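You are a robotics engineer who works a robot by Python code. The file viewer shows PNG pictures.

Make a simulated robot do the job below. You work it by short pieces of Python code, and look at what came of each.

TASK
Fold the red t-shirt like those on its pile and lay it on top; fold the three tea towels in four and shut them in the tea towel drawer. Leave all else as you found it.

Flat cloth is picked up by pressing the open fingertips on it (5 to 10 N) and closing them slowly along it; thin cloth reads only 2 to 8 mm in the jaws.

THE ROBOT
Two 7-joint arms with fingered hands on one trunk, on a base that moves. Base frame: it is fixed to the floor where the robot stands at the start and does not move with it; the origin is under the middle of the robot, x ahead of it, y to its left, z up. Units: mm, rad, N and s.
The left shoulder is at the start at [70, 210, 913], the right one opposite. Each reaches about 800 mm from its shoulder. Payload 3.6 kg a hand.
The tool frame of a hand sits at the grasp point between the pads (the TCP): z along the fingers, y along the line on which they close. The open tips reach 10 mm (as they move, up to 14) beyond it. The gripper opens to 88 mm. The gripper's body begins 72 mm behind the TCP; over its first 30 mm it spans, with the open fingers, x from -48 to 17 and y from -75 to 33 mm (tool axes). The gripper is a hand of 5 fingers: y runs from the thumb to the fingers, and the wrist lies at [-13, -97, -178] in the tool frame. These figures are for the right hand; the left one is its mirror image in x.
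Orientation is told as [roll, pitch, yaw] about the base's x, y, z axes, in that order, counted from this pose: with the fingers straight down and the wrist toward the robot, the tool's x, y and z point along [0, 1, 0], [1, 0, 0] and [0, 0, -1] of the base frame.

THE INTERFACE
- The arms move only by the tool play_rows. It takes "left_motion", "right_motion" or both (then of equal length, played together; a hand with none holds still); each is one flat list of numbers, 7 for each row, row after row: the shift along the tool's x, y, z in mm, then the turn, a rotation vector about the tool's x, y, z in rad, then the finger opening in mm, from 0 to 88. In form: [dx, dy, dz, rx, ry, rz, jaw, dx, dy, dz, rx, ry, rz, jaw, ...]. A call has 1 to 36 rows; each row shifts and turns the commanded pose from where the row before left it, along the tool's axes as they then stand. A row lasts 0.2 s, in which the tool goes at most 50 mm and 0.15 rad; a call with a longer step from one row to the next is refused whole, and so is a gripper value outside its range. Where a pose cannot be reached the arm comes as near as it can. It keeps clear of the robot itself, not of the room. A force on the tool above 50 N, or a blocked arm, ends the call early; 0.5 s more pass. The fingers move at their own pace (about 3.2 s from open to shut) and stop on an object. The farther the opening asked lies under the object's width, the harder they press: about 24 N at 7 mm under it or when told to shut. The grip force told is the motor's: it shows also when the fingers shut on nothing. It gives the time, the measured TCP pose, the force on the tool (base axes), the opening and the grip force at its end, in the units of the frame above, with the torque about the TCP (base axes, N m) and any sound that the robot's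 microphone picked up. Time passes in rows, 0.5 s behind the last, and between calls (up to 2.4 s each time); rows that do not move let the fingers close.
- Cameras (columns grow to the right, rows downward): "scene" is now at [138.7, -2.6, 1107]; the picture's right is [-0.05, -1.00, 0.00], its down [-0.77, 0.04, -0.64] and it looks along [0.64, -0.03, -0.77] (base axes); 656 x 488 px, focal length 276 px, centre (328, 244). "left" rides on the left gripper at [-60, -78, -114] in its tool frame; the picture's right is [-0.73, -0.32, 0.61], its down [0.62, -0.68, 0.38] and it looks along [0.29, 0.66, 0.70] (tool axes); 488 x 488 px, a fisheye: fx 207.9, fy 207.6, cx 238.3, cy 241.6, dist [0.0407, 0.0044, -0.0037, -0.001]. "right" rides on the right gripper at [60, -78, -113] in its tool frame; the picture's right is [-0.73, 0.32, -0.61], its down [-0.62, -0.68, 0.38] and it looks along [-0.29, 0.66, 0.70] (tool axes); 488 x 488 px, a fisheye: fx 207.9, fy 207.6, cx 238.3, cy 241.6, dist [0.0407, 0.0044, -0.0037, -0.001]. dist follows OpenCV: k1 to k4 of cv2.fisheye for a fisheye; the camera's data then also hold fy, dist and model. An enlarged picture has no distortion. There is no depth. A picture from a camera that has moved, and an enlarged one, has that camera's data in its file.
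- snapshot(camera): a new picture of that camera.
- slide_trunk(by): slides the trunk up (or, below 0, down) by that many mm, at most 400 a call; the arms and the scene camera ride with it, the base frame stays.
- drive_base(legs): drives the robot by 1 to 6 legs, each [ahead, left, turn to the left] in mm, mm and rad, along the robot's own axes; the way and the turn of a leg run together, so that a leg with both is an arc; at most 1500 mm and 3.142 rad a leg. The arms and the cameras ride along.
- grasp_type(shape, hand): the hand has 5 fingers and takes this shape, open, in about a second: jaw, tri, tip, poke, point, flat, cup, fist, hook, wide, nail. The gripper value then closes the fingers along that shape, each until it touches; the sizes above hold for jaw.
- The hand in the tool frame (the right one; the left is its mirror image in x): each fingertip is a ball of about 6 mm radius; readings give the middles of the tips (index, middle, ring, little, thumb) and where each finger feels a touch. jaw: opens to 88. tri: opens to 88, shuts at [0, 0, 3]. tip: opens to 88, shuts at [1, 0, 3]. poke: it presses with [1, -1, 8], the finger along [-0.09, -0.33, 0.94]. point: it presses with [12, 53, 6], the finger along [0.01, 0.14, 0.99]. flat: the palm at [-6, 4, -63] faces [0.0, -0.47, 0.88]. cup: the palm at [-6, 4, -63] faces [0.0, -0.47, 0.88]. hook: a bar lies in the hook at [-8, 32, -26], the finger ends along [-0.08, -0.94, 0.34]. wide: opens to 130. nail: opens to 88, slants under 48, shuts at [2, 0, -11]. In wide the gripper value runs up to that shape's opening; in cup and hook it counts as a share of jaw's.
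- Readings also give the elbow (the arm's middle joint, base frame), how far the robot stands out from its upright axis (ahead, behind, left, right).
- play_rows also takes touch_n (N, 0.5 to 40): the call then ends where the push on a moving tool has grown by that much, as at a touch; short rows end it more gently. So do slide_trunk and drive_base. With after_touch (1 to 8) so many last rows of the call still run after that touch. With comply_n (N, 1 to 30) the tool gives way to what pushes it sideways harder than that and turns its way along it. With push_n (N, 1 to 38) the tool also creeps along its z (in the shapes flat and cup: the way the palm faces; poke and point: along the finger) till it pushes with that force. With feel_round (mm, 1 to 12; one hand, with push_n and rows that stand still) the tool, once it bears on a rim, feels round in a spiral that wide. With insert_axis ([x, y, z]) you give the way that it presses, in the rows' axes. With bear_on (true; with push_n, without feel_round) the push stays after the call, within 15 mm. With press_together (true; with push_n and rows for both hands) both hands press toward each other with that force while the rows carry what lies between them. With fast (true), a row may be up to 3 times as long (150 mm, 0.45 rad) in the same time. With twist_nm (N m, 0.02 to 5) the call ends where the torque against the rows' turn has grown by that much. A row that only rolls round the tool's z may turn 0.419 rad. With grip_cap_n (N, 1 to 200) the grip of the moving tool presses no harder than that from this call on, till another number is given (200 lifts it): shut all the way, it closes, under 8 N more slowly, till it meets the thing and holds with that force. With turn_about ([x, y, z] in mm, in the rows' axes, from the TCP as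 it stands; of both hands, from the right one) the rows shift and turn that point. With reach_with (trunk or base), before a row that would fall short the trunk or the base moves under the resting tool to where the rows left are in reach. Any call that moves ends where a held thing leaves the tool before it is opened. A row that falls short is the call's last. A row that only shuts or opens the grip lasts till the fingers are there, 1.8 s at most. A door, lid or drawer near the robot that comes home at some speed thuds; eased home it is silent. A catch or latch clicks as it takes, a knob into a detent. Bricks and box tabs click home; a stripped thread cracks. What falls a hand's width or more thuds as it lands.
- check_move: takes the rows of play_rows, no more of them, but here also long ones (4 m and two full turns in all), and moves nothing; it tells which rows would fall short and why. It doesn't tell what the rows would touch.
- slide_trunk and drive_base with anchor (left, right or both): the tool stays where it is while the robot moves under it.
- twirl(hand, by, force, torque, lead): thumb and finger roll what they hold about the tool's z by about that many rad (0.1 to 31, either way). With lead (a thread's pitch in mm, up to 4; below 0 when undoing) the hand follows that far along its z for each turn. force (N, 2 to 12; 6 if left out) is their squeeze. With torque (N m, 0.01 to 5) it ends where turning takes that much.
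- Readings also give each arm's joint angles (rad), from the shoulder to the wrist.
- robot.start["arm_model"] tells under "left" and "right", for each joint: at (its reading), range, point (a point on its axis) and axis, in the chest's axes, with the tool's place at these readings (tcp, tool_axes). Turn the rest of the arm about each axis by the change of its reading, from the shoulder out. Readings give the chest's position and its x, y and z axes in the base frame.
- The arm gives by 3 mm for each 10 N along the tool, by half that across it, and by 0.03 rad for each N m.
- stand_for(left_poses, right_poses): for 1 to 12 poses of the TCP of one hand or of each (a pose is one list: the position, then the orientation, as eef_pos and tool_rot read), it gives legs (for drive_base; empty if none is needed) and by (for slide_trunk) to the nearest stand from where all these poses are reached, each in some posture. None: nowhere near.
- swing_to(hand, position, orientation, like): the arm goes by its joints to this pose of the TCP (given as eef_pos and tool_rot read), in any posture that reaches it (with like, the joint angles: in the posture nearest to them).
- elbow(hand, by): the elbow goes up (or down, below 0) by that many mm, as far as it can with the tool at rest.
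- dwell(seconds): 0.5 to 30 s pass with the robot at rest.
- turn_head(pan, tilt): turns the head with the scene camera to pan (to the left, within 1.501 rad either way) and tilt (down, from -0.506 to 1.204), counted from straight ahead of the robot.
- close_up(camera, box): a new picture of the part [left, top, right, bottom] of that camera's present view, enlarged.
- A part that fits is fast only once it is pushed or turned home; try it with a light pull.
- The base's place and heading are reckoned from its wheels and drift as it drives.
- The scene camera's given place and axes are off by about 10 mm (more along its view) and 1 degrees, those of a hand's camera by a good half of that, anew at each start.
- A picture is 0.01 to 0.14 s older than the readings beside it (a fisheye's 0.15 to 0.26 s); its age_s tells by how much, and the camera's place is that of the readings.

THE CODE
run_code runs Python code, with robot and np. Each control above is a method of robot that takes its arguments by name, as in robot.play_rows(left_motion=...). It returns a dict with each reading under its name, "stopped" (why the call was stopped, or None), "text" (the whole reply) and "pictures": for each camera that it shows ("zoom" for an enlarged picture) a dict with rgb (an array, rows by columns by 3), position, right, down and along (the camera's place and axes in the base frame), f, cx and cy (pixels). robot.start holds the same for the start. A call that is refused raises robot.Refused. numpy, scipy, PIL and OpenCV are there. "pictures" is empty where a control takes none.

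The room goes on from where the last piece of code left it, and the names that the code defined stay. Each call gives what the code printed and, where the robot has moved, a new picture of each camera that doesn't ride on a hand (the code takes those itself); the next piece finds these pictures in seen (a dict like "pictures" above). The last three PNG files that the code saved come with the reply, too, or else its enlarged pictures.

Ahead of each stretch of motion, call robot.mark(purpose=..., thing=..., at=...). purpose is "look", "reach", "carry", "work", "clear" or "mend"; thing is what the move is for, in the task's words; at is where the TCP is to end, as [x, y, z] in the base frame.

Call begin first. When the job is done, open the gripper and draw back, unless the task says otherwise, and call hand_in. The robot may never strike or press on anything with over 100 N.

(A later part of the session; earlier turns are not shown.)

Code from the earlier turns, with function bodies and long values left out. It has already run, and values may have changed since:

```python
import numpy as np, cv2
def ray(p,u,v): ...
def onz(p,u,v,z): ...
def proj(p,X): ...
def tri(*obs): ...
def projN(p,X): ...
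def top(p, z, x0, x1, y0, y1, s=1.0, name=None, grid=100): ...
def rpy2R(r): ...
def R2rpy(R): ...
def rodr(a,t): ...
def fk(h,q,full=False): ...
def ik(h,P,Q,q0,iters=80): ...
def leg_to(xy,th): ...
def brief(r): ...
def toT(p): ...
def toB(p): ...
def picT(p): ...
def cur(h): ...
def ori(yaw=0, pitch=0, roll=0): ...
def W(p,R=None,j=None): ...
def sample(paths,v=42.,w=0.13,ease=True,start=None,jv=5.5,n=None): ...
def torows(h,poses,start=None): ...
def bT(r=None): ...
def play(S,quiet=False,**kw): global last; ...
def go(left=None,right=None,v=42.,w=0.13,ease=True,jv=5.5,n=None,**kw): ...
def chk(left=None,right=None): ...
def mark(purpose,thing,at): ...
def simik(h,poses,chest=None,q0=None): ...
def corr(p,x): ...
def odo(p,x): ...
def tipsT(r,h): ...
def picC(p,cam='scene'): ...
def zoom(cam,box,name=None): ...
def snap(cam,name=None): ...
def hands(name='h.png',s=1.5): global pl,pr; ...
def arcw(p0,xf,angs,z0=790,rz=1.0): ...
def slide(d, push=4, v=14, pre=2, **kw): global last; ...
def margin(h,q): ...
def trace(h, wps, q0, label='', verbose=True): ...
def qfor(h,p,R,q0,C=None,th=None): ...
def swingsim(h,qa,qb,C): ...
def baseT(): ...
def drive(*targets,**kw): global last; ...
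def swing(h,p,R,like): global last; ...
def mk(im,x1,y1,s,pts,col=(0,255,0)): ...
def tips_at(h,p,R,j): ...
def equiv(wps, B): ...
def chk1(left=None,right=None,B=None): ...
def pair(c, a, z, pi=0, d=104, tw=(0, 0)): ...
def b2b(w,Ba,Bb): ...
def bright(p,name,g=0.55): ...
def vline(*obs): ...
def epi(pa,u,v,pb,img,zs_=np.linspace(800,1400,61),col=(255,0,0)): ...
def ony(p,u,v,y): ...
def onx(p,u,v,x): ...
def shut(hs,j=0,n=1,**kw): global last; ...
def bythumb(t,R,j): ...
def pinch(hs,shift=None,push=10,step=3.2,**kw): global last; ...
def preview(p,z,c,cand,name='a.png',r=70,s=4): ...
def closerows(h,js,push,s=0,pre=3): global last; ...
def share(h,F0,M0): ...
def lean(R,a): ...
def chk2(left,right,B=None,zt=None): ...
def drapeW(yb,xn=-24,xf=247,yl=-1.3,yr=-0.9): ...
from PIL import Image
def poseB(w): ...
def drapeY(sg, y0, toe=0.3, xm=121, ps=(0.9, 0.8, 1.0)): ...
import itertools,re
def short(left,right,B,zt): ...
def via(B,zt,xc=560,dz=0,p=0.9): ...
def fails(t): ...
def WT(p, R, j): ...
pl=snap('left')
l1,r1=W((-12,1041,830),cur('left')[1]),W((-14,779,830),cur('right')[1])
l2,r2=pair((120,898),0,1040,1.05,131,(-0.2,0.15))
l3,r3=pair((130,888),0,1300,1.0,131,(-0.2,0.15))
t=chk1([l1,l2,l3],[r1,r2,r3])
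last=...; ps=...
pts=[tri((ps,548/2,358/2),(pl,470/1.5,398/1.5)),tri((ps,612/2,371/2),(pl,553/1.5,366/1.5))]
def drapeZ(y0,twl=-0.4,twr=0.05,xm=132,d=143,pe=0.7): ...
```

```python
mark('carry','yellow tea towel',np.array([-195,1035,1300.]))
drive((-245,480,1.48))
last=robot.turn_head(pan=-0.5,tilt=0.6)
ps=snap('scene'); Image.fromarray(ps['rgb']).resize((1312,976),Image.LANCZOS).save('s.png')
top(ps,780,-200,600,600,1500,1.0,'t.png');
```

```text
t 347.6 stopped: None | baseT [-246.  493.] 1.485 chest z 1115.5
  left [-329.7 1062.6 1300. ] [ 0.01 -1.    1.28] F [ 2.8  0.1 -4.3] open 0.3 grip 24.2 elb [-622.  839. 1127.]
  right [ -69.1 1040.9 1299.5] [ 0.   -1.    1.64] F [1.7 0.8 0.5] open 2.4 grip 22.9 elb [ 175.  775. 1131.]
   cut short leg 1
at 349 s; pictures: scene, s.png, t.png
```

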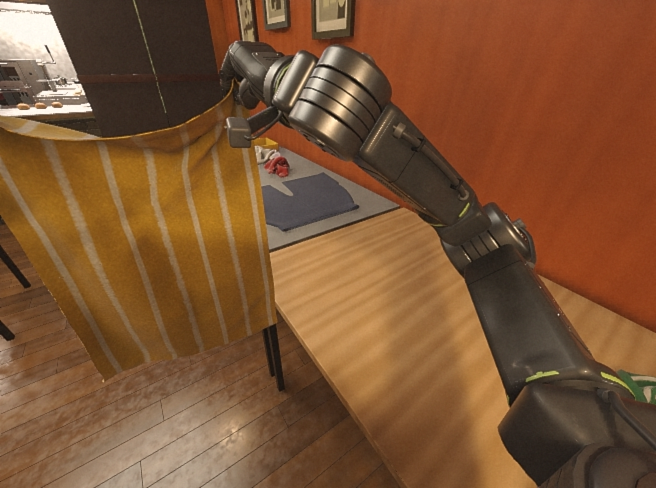

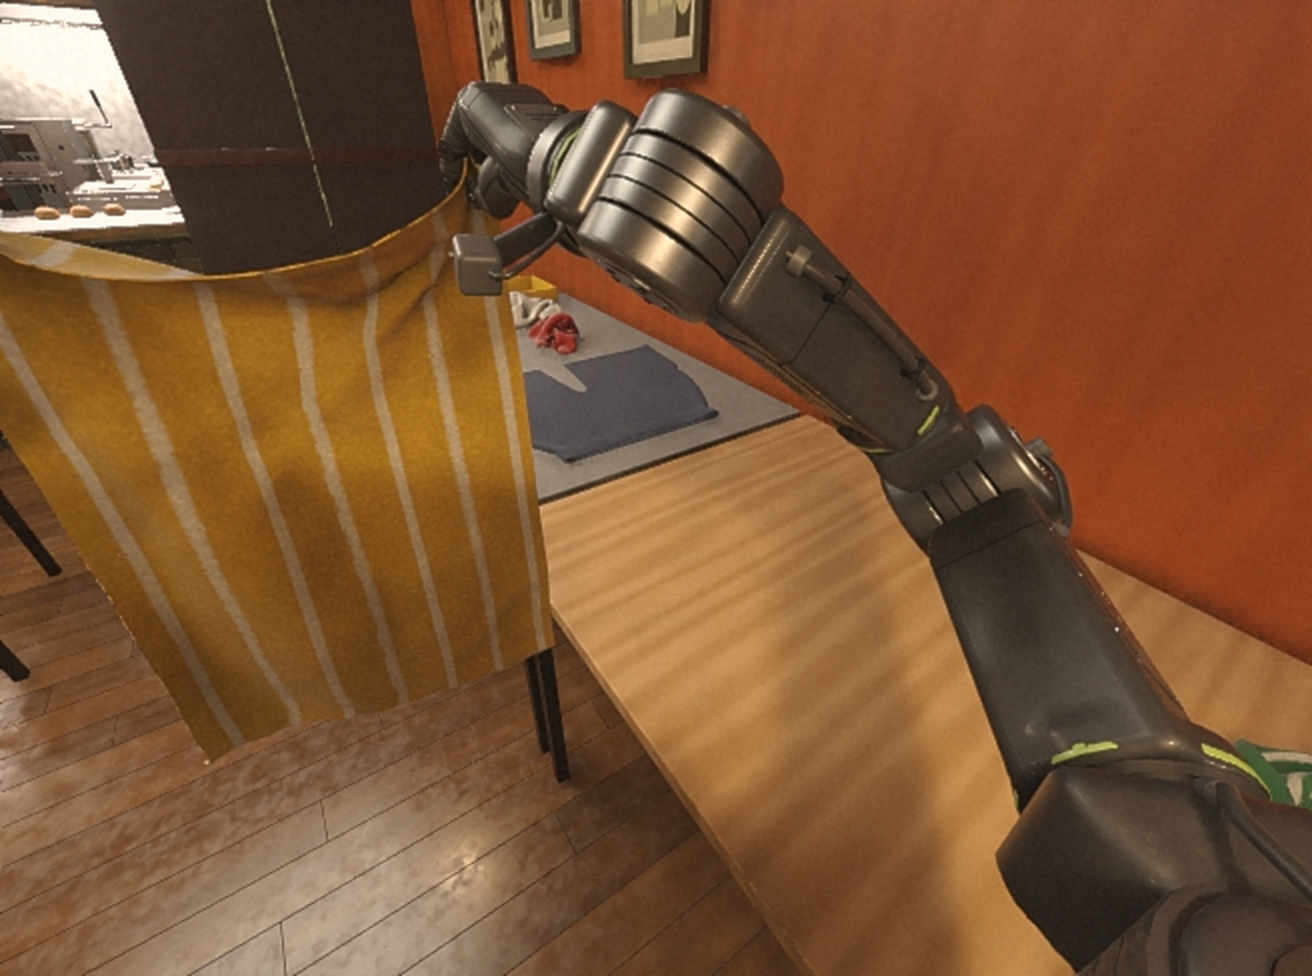

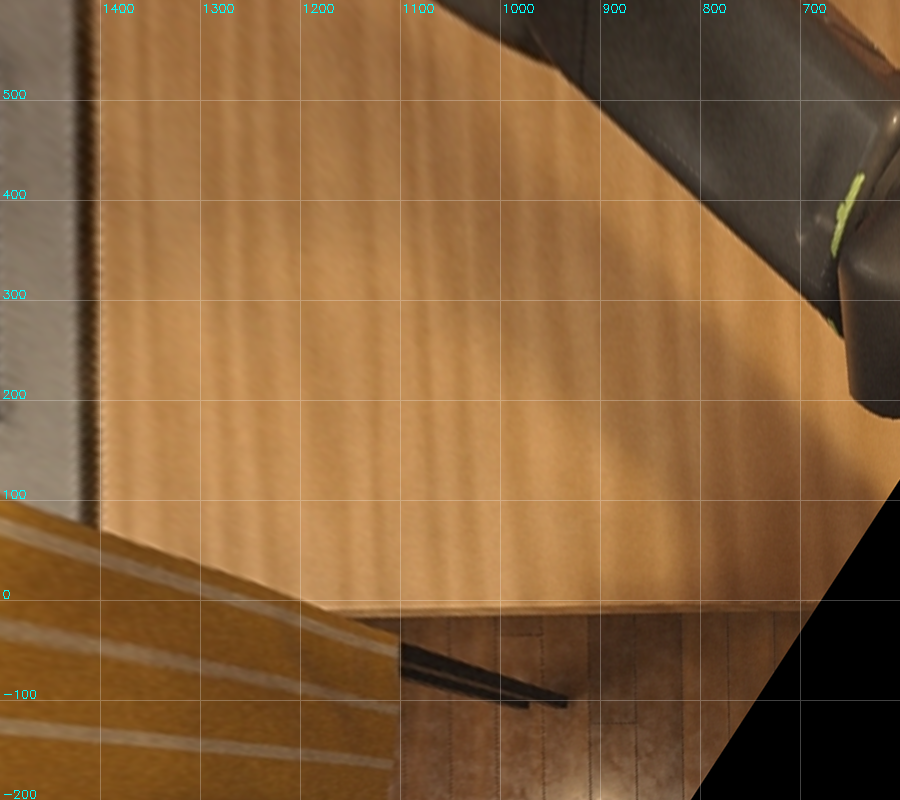

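```python
print([l for l in last['text'].split('\n') if 'cut' in l])
y0=955
L,R=drapeZ(y0,xm=131)
l0,r0=pair((131,y0-25),np.pi/2,1280,1.0,143,(-0.4,0.05))
t=chk1([l0]+L[1:],[r0]+R[1:]); print(t)
if not fails(t):
    mark('carry','yellow tea towel',l0[0])
    go([l0],[r0],v=36)
    ps=snap('scene'); Image.fromarray(ps['rgb']).resize((1312,976),Image.LANCZOS).save('s.png'); hands()
```

```text
[]
every row is in reach
t 352.3 stopped: None | baseT [-246.  494.] 1.483 chest z 1115.7
  left [ -10.4  930.1 1279.1] [ 0.   -1.    1.17] F [ 4.3 -0.2 -4. ] open 0.3 grip 23.9 elb [-390.  777. 1348.]
  right [ 274.9  929.6 1279.3] [ 0.01 -1.    1.62] F [-0.6  0.7  0.8] open 2.4 grip 23.6 elb [ 267.  476. 1147.]
   left joints allow a turn about the tool's z of [1.222, -0.524]
   right joints allow a turn about the tool's z of [0.0, -1.047]
   err left [ 1.6  0.1 -0.9] rot 0.002 rows 12
   err right [ 0.9 -0.4 -0.7] rot 0.004 rows 12
at 353 s; pictures: scene, s.png, h.png
```

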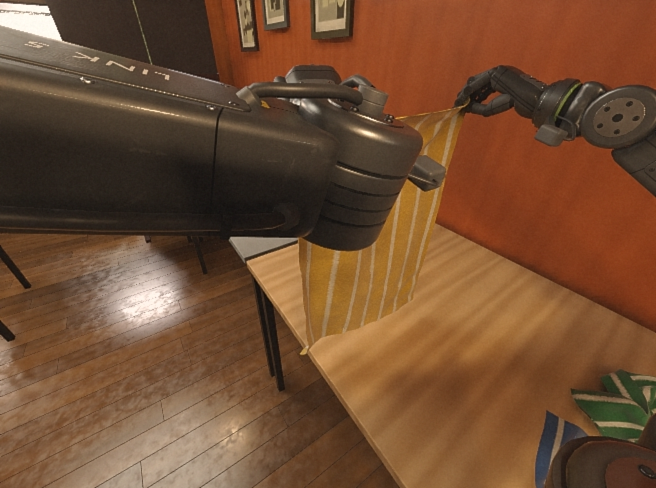

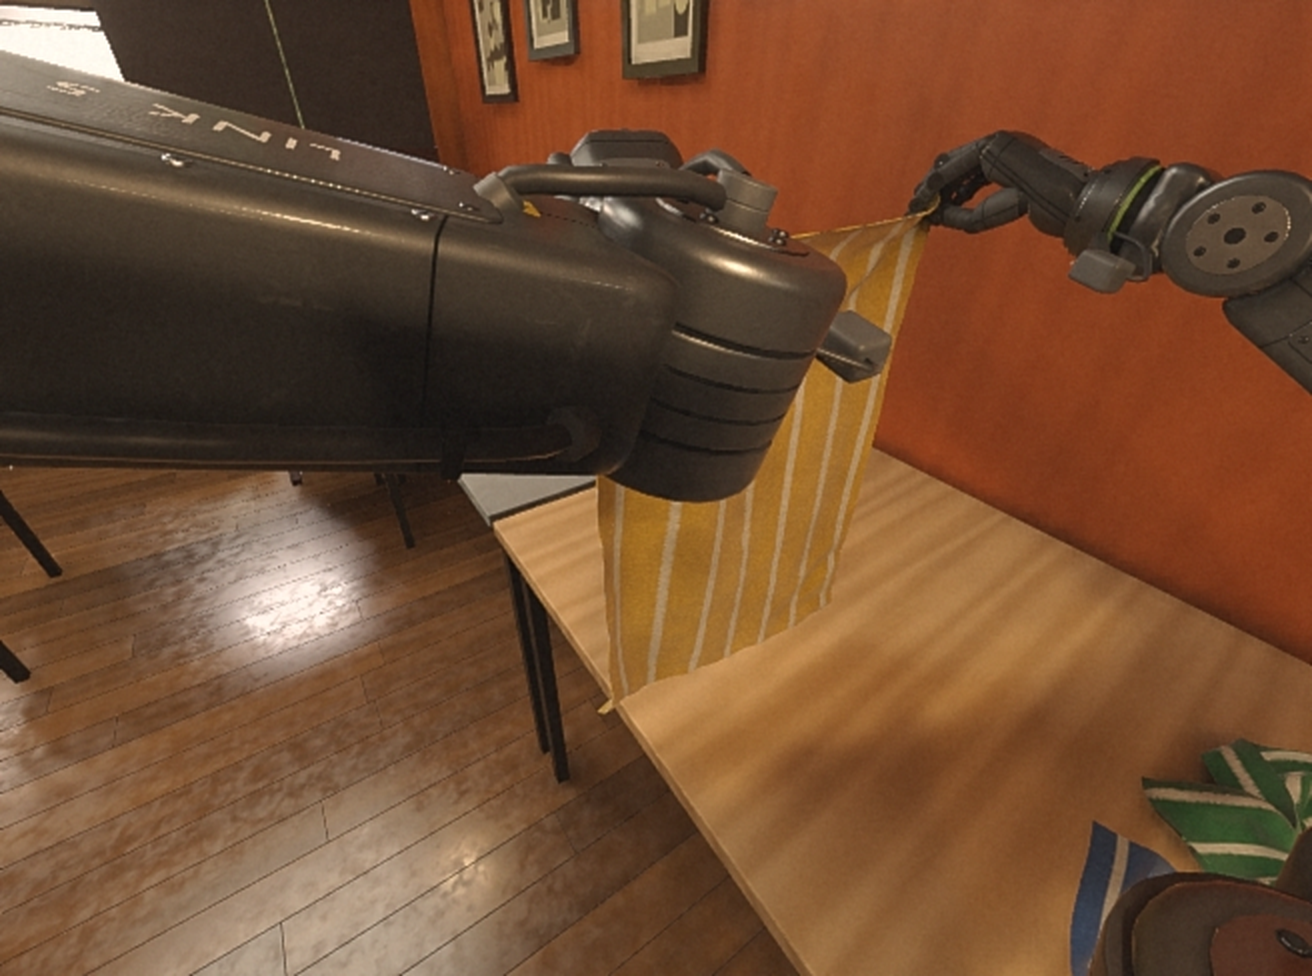

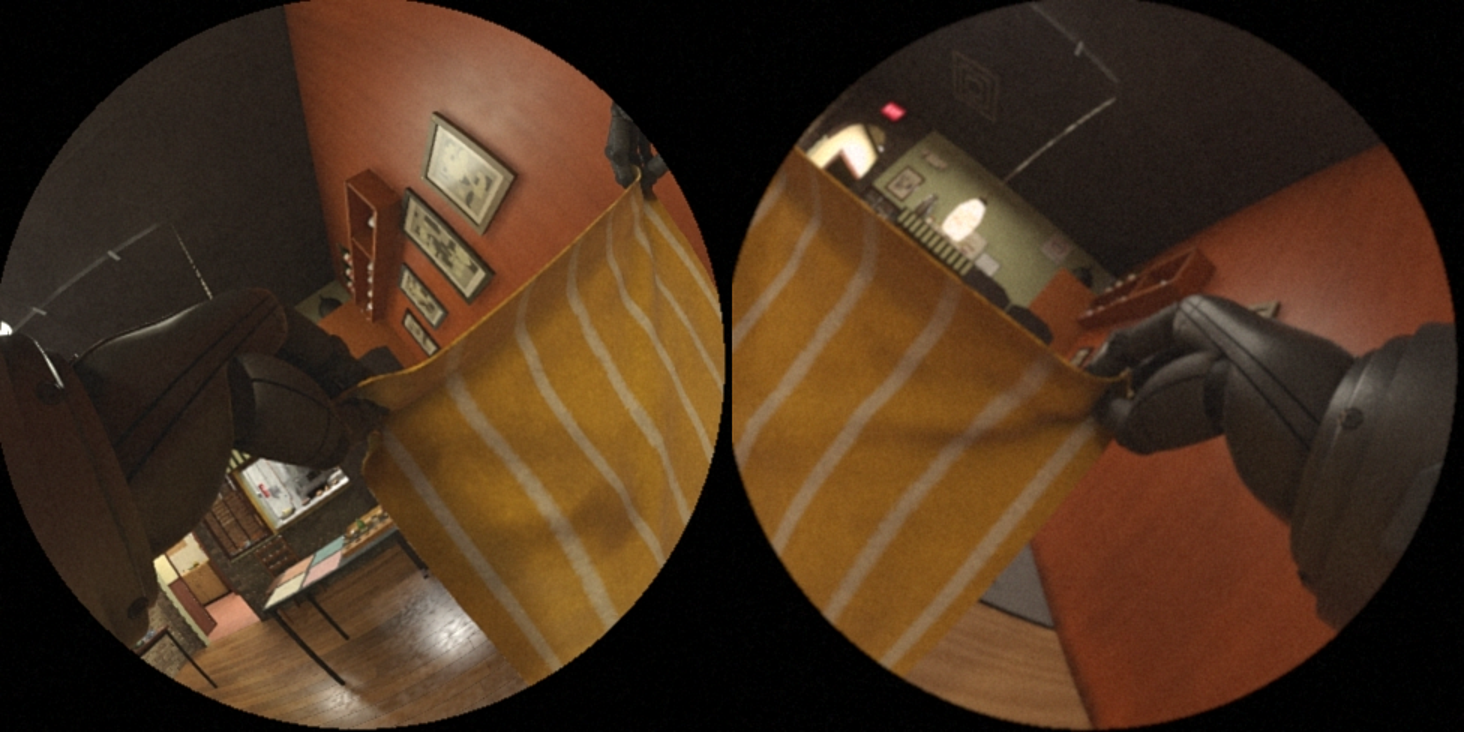

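```python
mark('work','yellow tea towel',L[3][0])
go(L[1:4],R[1:4],v=32)
ps=snap('scene'); Image.fromarray(ps['rgb']).resize((1312,976),Image.LANCZOS).save('s.png'); hands()
top(ps,782,-100,400,850,1350,1.6,'t.png',50);
```

```text
t 356.8 stopped: None | baseT [-246.  494.] 1.483 chest z 1114.1
  left [ -11.4 1189.5 1015.3] [-0.   -0.8   1.17] F [ 4.9  0.  -2.8] open 0.3 grip 24.6 elb [-361.  877. 1095.]
  right [ 275.4 1190.7 1014.8] [-0.   -0.8   1.62] F [-2.   0.3  1.4] open 2.4 grip 24.3 elb [ 217.  712. 1042.]
   left joints allow a turn about the tool's z of [1.222, -0.698]
   right joints allow a turn about the tool's z of [0.0, -0.524]
   err left [ 0.6 -0.5  0.3] rot 0.004 rows 13
   err right [ 1.4  0.7 -0.2] rot 0.007 rows 13
at 358 s; pictures: scene, s.png, h.png, t.png
```

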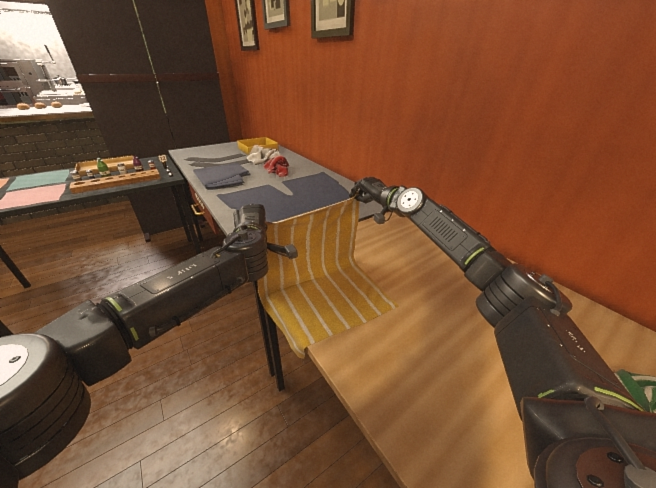

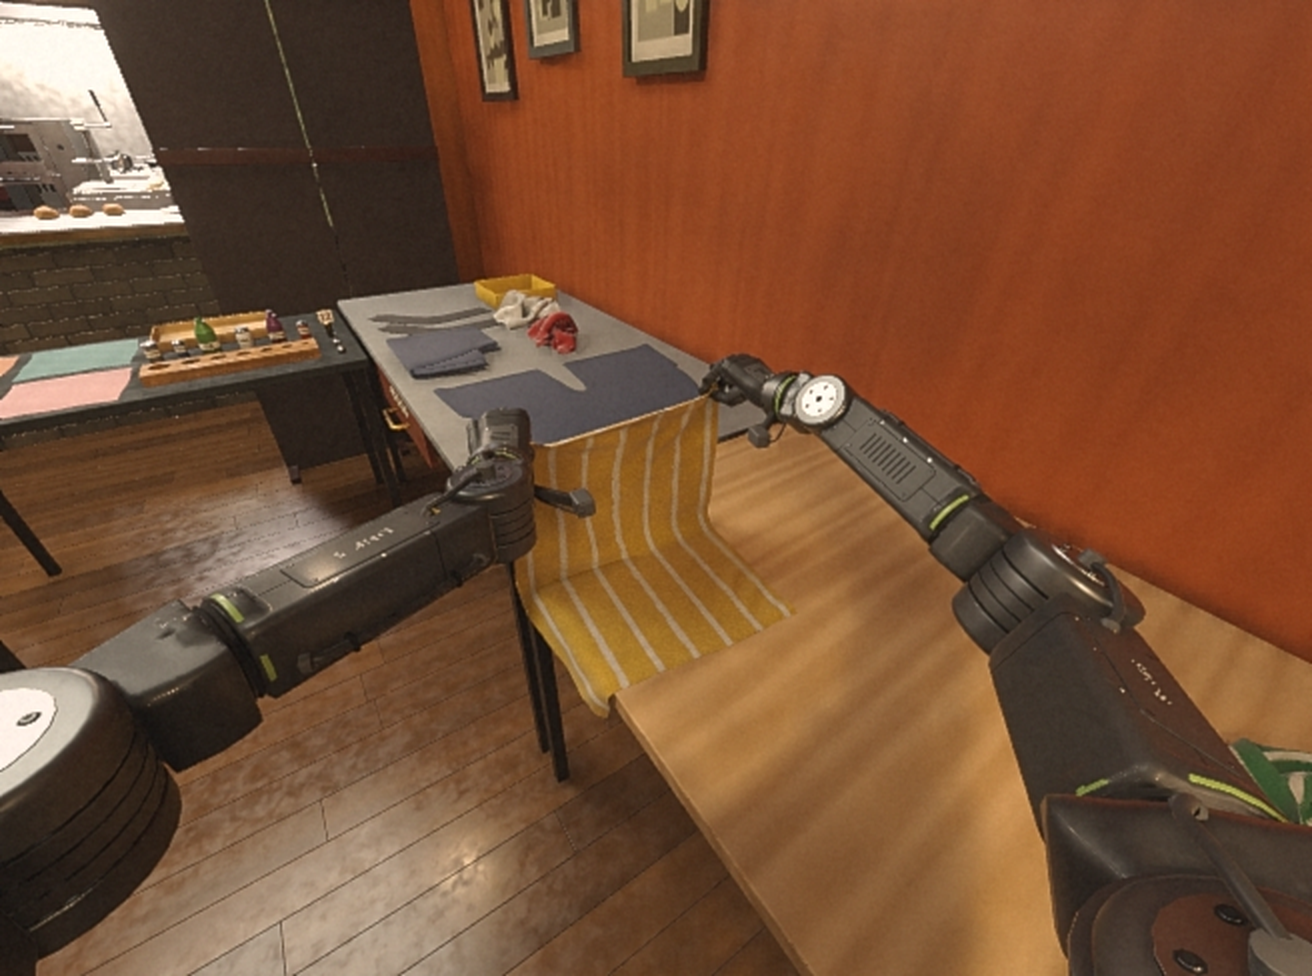

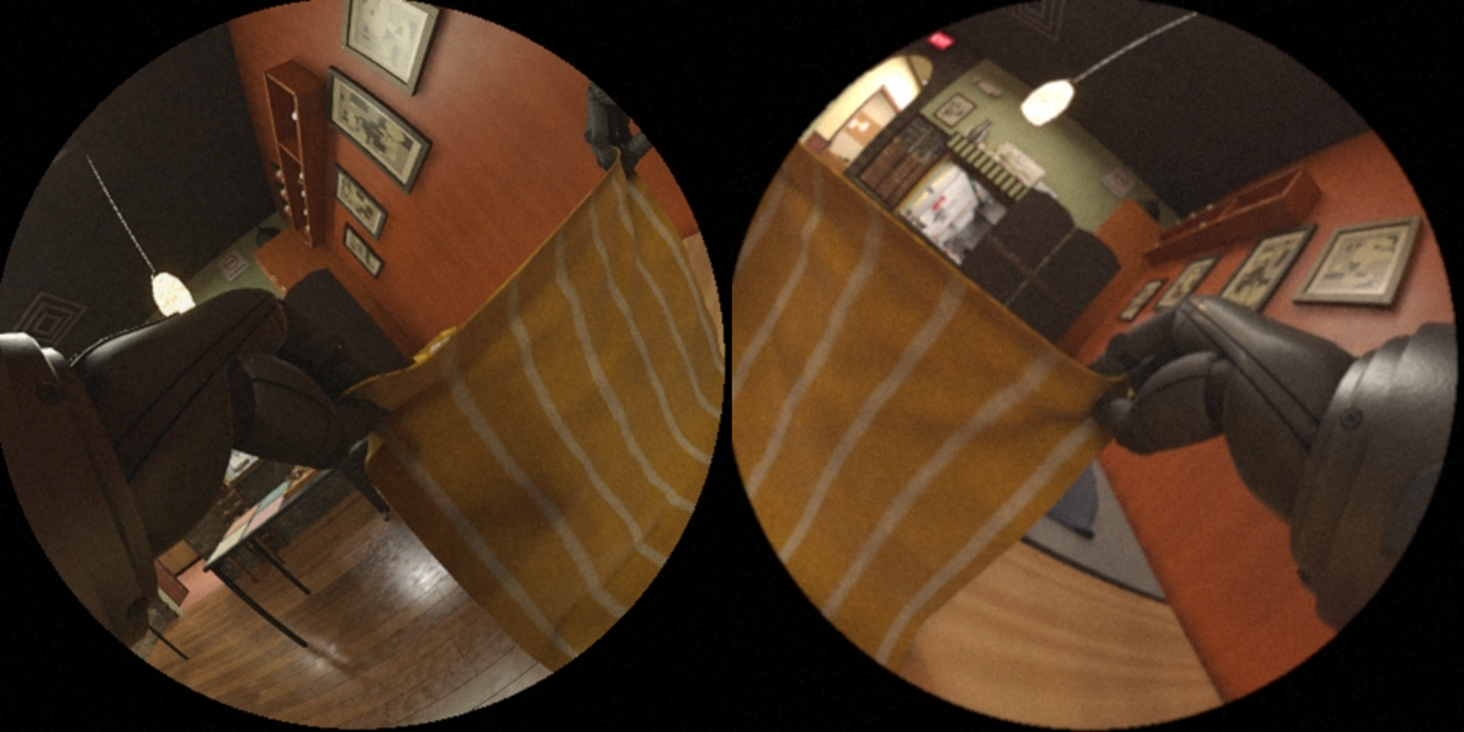

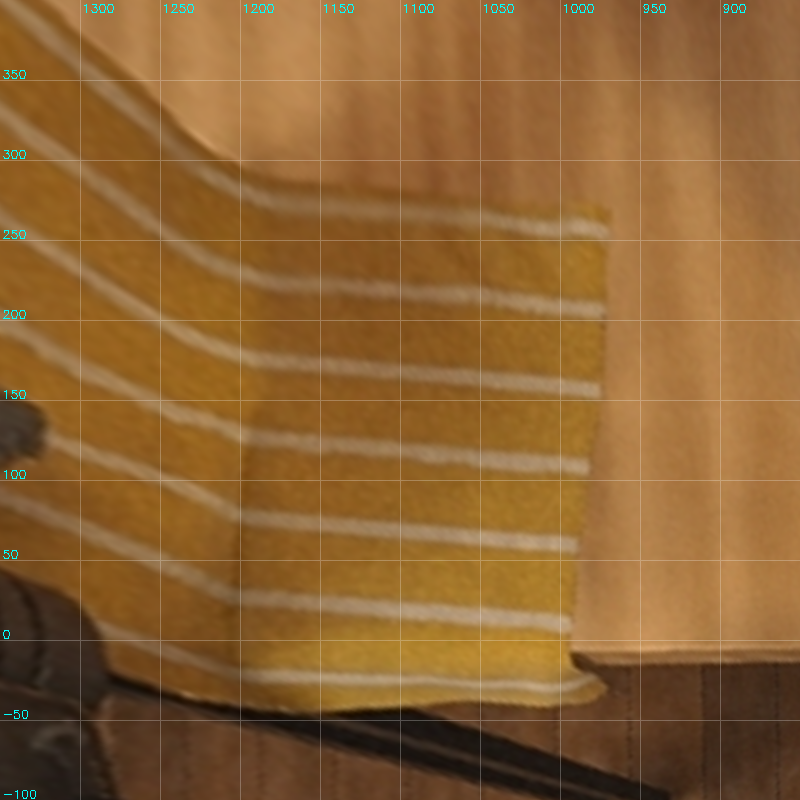

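```python
a=np.pi/2-0.08
def LR(l,r,p,tl=-0.35,tr=0.08): return W(l,ori(a+tl,p)),W(r,ori(a+tr,p))
ws=[LR((-12,1192,998),(273,1181,998),0.8),LR((-18,1116,940),(266,1095,940),0.8),LR((-24,1045,848),(259,1017,848),0.8),LR((-25,1034,818),(258,1005,818),0.8)]
Lw=[w[0] for w in ws];Rw=[w[1] for w in ws]
t=chk1(Lw+[W((-25,960,810),None)],Rw+[W((258,930,810),None)]); print(t)
if not fails(t):
    mark('work','yellow tea towel',Lw[-1][0])
    go(Lw,Rw,v=[20,30,30,18])
    ps=snap('scene'); hands()
    u,v=proj(ps,np.array([120,1080,790.]))[:2]
    zs=zoom('scene',[u-105,v-75,u+105,v+80],'z1.png')
    top(zs,784,-100,400,850,1350,1.6,'t.png',50);
```

```text
every row is in reach
t 360.4 stopped: None | baseT [-246.  494.] 1.483 chest z 1115.0
  left [ -24.3 1034.6  818. ] [-0.   -0.8   1.15] F [ 3.4 -0.5 -2.4] open 0.3 grip 24.1 elb [-397.  846.  964.]
  right [ 259.1 1004.2  818.9] [ 0.01 -0.8   1.57] F [-1.   0.9  1.3] open 2.4 grip 23.7 elb [238. 532. 969.]
   left joints allow a turn about the tool's z of [3.142, -0.698]
   right joints allow a turn about the tool's z of [1.396, -4.538]
   err left [0.7 0.6 0. ] rot 0.005 rows 12
   err right [ 1.1 -0.8  0.9] rot 0.007 rows 12
at 360 s; pictures: scene, h.png, z1.png, t.png
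```

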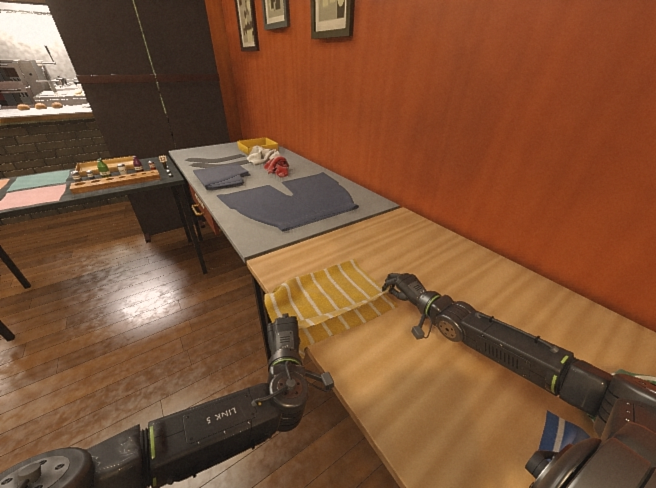

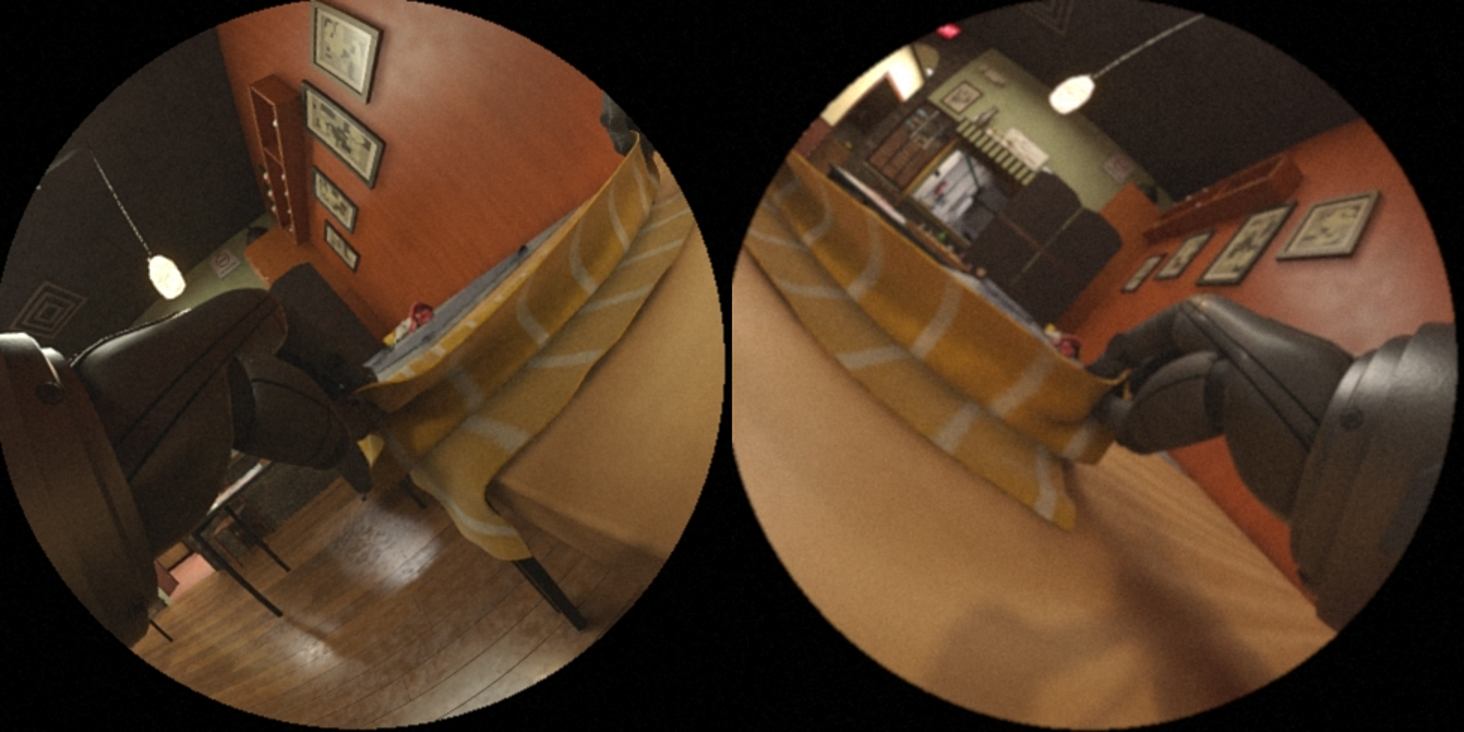

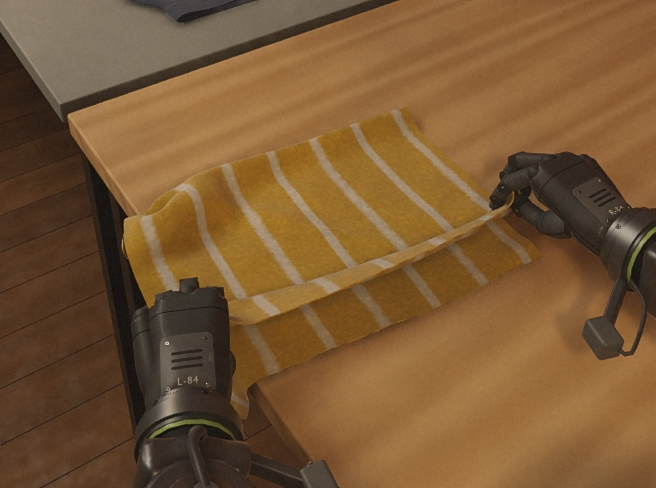

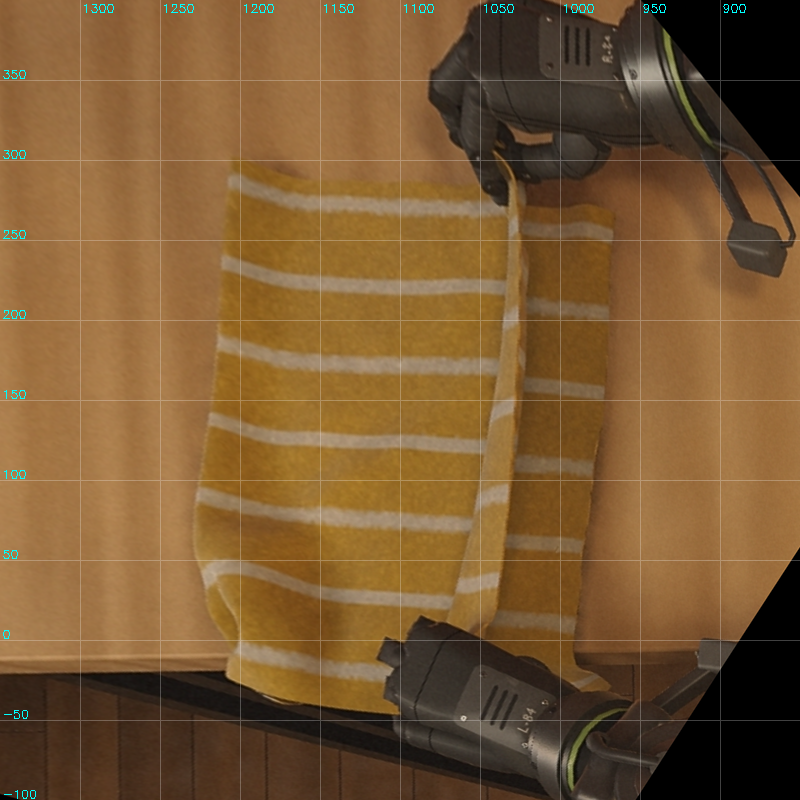

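```python
l,r=W((-26,1016,801),ori(a-0.35,0.8)),W((257,989,799),ori(a+0.08,0.55))
mark('work','yellow tea towel',r[0])
go([l],[r],v=12,w=0.08,quiet=True)
F0=np.array(last['right_ft_force']); print(F0)
go(None,[W((257,988,783),None)],v=3,ease=False,touch_n=3)
hands()
```

```text
[-0.7  0.9  0.9]
t 364.0 stopped: stopped in row 6 (right hand): the force on the tool changed by as much as was asked; the commanded pose now lies on the row's line, as far along as the tool got | baseT [-246.  494.] 1.483 chest z 1114.9
  left [ -26.3 1015.9  800.9] [-0.   -0.8   1.14] F [ 3.6 -0.4 -3. ] open 0.3 grip 23.6 elb [-397.  838.  951.]
  right [257.1 988.3 787.8] [-0.   -0.55  1.57] F [-0.9  0.   2.8] open 2.4 grip 24.1 elb [245. 534. 981.]
   right joints allow a turn about the tool's z of [4.538, 0.0]
   stopped in row 6 (right hand) the force on the tool changed by as much as was asked; the commanded pose now lies on the row's line, as far along as the tool got
   err right [0.1 0.3 4.8] rot 0.002 rows 6
at 364 s; pictures: scene, h.png
```

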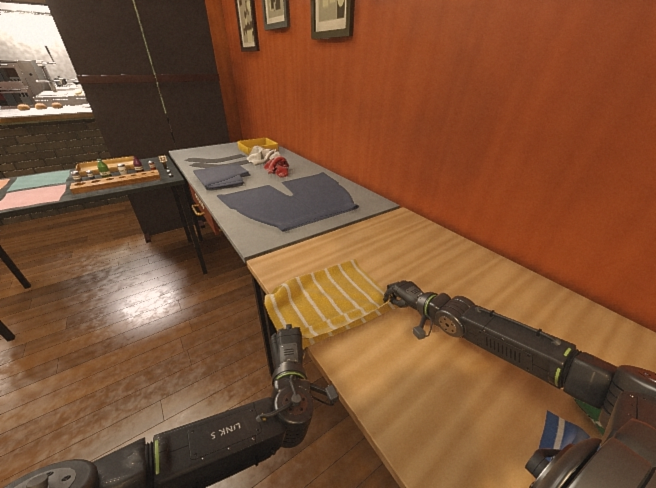

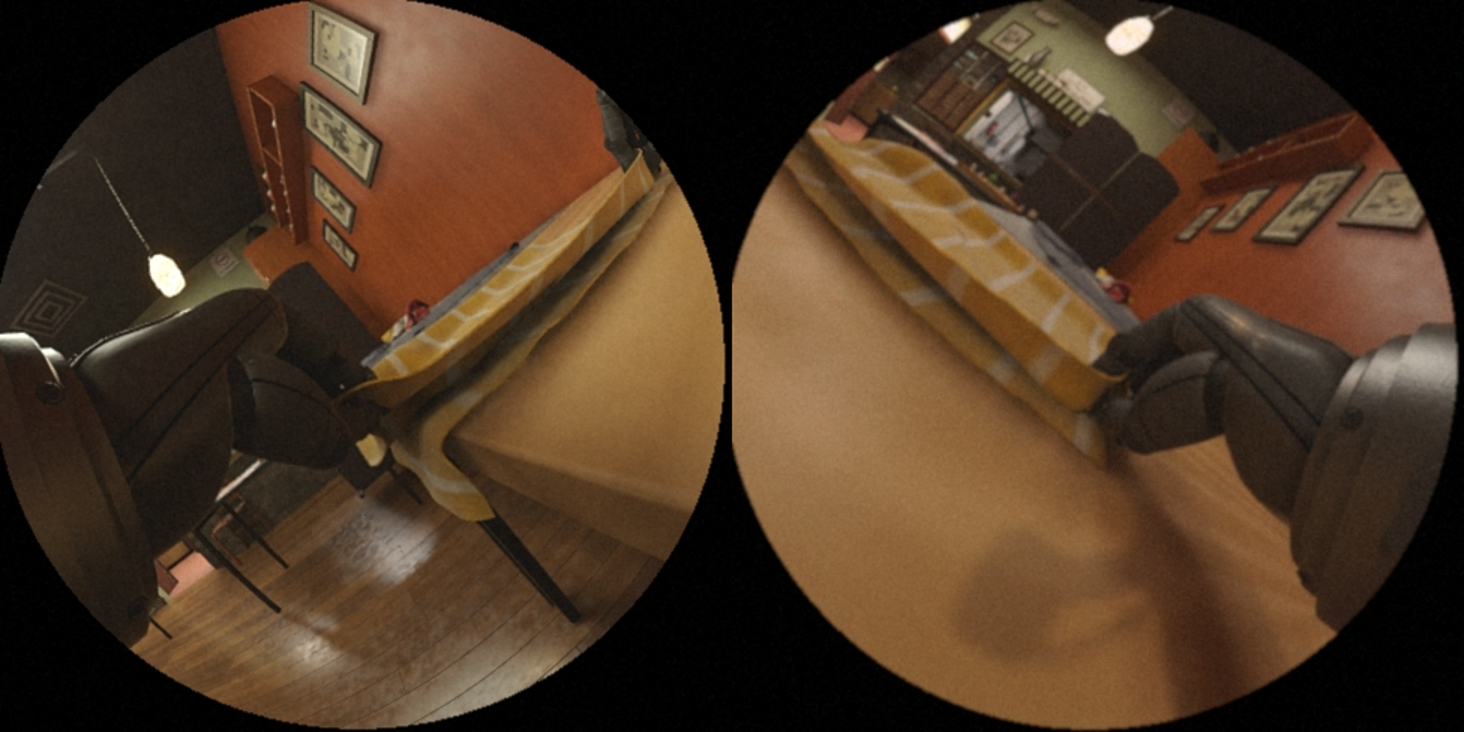

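```python
a2=np.pi/2
mark('work','yellow tea towel',np.array([277,998,787.]))
go([W((-7,1005,802),ori(a2-0.38,0.8))],[W((277,998,787.3),ori(a2+0.05,0.55))],v=6)
ps=snap('scene'); hands()
u,v=proj(ps,np.array([120,1080,790.]))[:2]
zs=zoom('scene',[u-105,v-75,u+105,v+80],'z1.png')
top(zs,784,-100,400,850,1350,1.6,'t.png',50);
```

```text
t 365.5 stopped: None | baseT [-246.  494.] 1.483 chest z 1115.2
  left [  -6.5 1005.2  802.3] [ 0.   -0.8   1.19] F [ 3.2 -0.2 -2.5] open 0.3 grip 24.0 elb [-378.  812.  922.]
  right [277.1 998.  787.6] [-0.   -0.55  1.62] F [-1.6  0.8  2.6] open 2.4 grip 24.0 elb [ 265.  569. 1036.]
   left joints allow a turn about the tool's z of [2.967, -0.524]
   right joints allow a turn about the tool's z of [0.0, 0.0]
   err left [0.5 0.2 0.3] rot 0.003 rows 5
   err right [ 0.1 -0.   0.3] rot 0.004 rows 5
at 366 s; pictures: scene, h.png, z1.png, t.png
```

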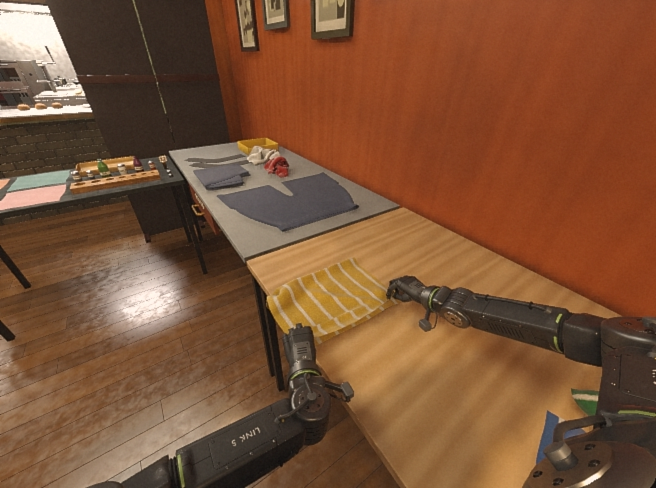

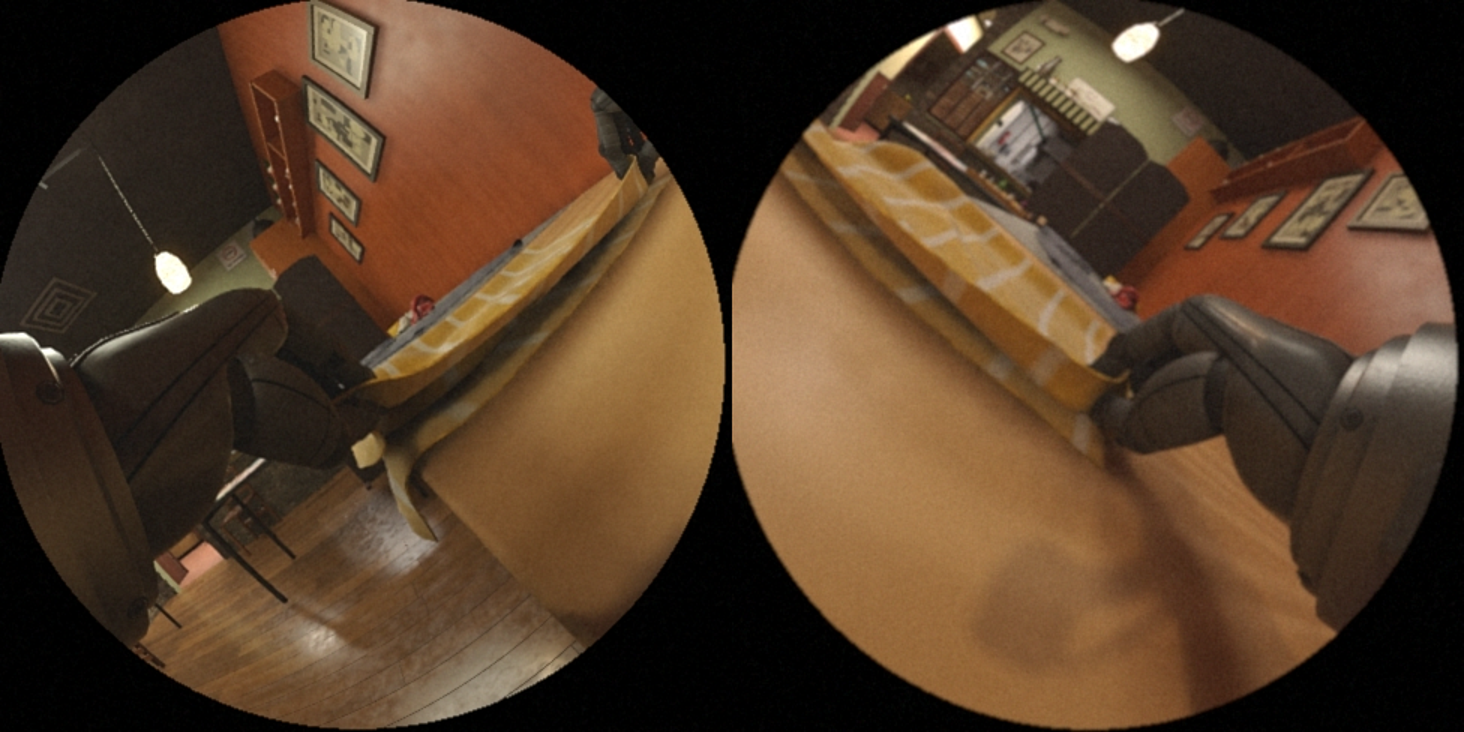

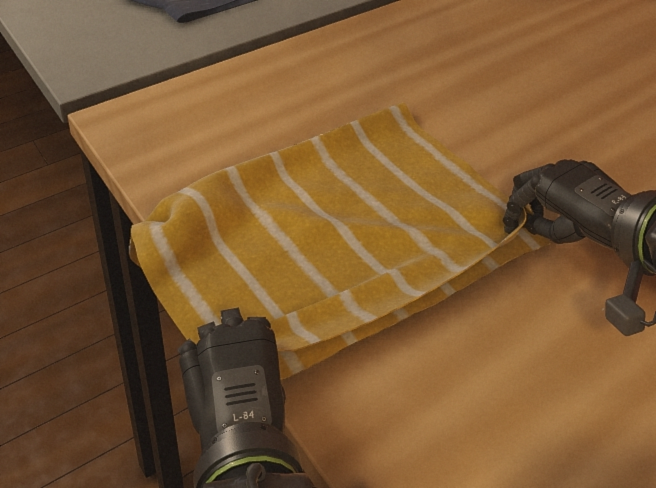

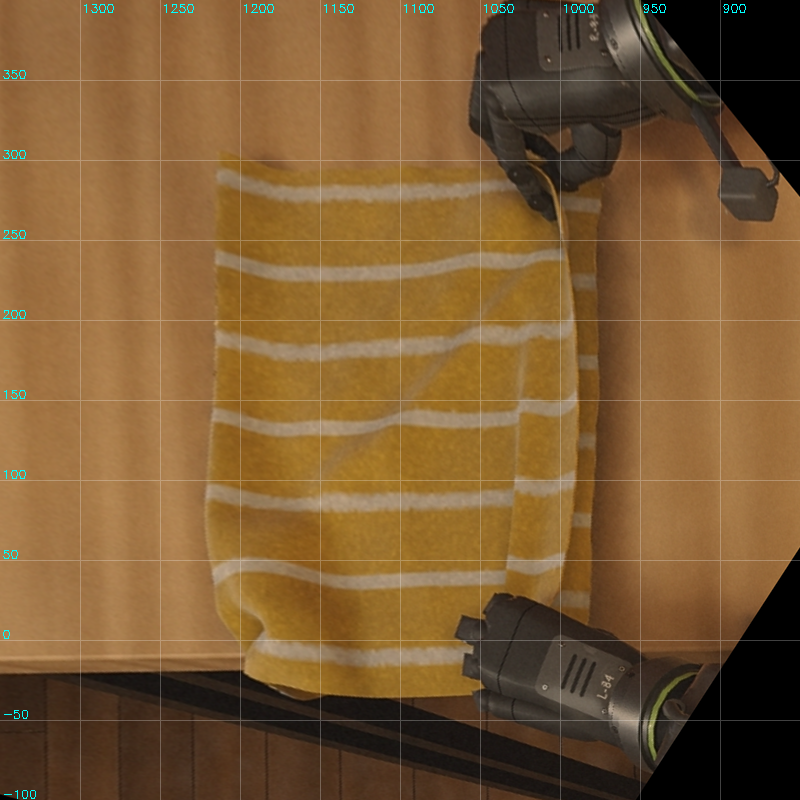

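```python
Rl=cur('left')[1];Rr=cur('right')[1]
Lw=[W((-8,1002,803),Rl,12),W((-10,992,804),Rl,24),W((-14,955,806),Rl,26),W((-30,935,850),Rl,34)]
Rw=[W((276,996,795),Rr,12),W((275,987,802),Rr,24),W((275,950,803),Rr,26),W((265,930,850),Rr,34)]
t=chk1(Lw,Rw); print(t)
if not fails(t):
    mark('clear','yellow tea towel',Lw[-1][0])
    go(Lw,Rw,v=[8,8,16,25],jv=5)
    ps=snap('scene'); hands()
    u,v=proj(ps,np.array([120,1080,790.]))[:2]
    zs=zoom('scene',[u-105,v-75,u+105,v+80],'z1.png')
    top(zs,784,-100,400,850,1350,1.6,'t.png',50);
```

```text
every row is in reach
t 369.3 stopped: None | baseT [-246.  494.] 1.483 chest z 1115.4
  left [-31.2 934.7 850. ] [ 0.   -0.8   1.19] F [ 2.3  0.3 -3.7] open 32.5 grip 0.1 elb [-407.  746.  858.]
  right [263.2 930.1 850.8] [-0.01 -0.55  1.62] F [1.  0.5 0.3] open 33.9 grip 0.0 elb [ 273.  547. 1160.]
   left joints allow a turn about the tool's z of [2.094, -0.349]
   right joints allow a turn about the tool's z of [0.698, -4.887]
   err left [-1.2 -0.3  0. ] rot 0.001 rows 11
   err right [-1.8  0.1  0.8] rot 0.003 rows 11
at 370 s; pictures: scene, h.png, z1.png, t.png
```

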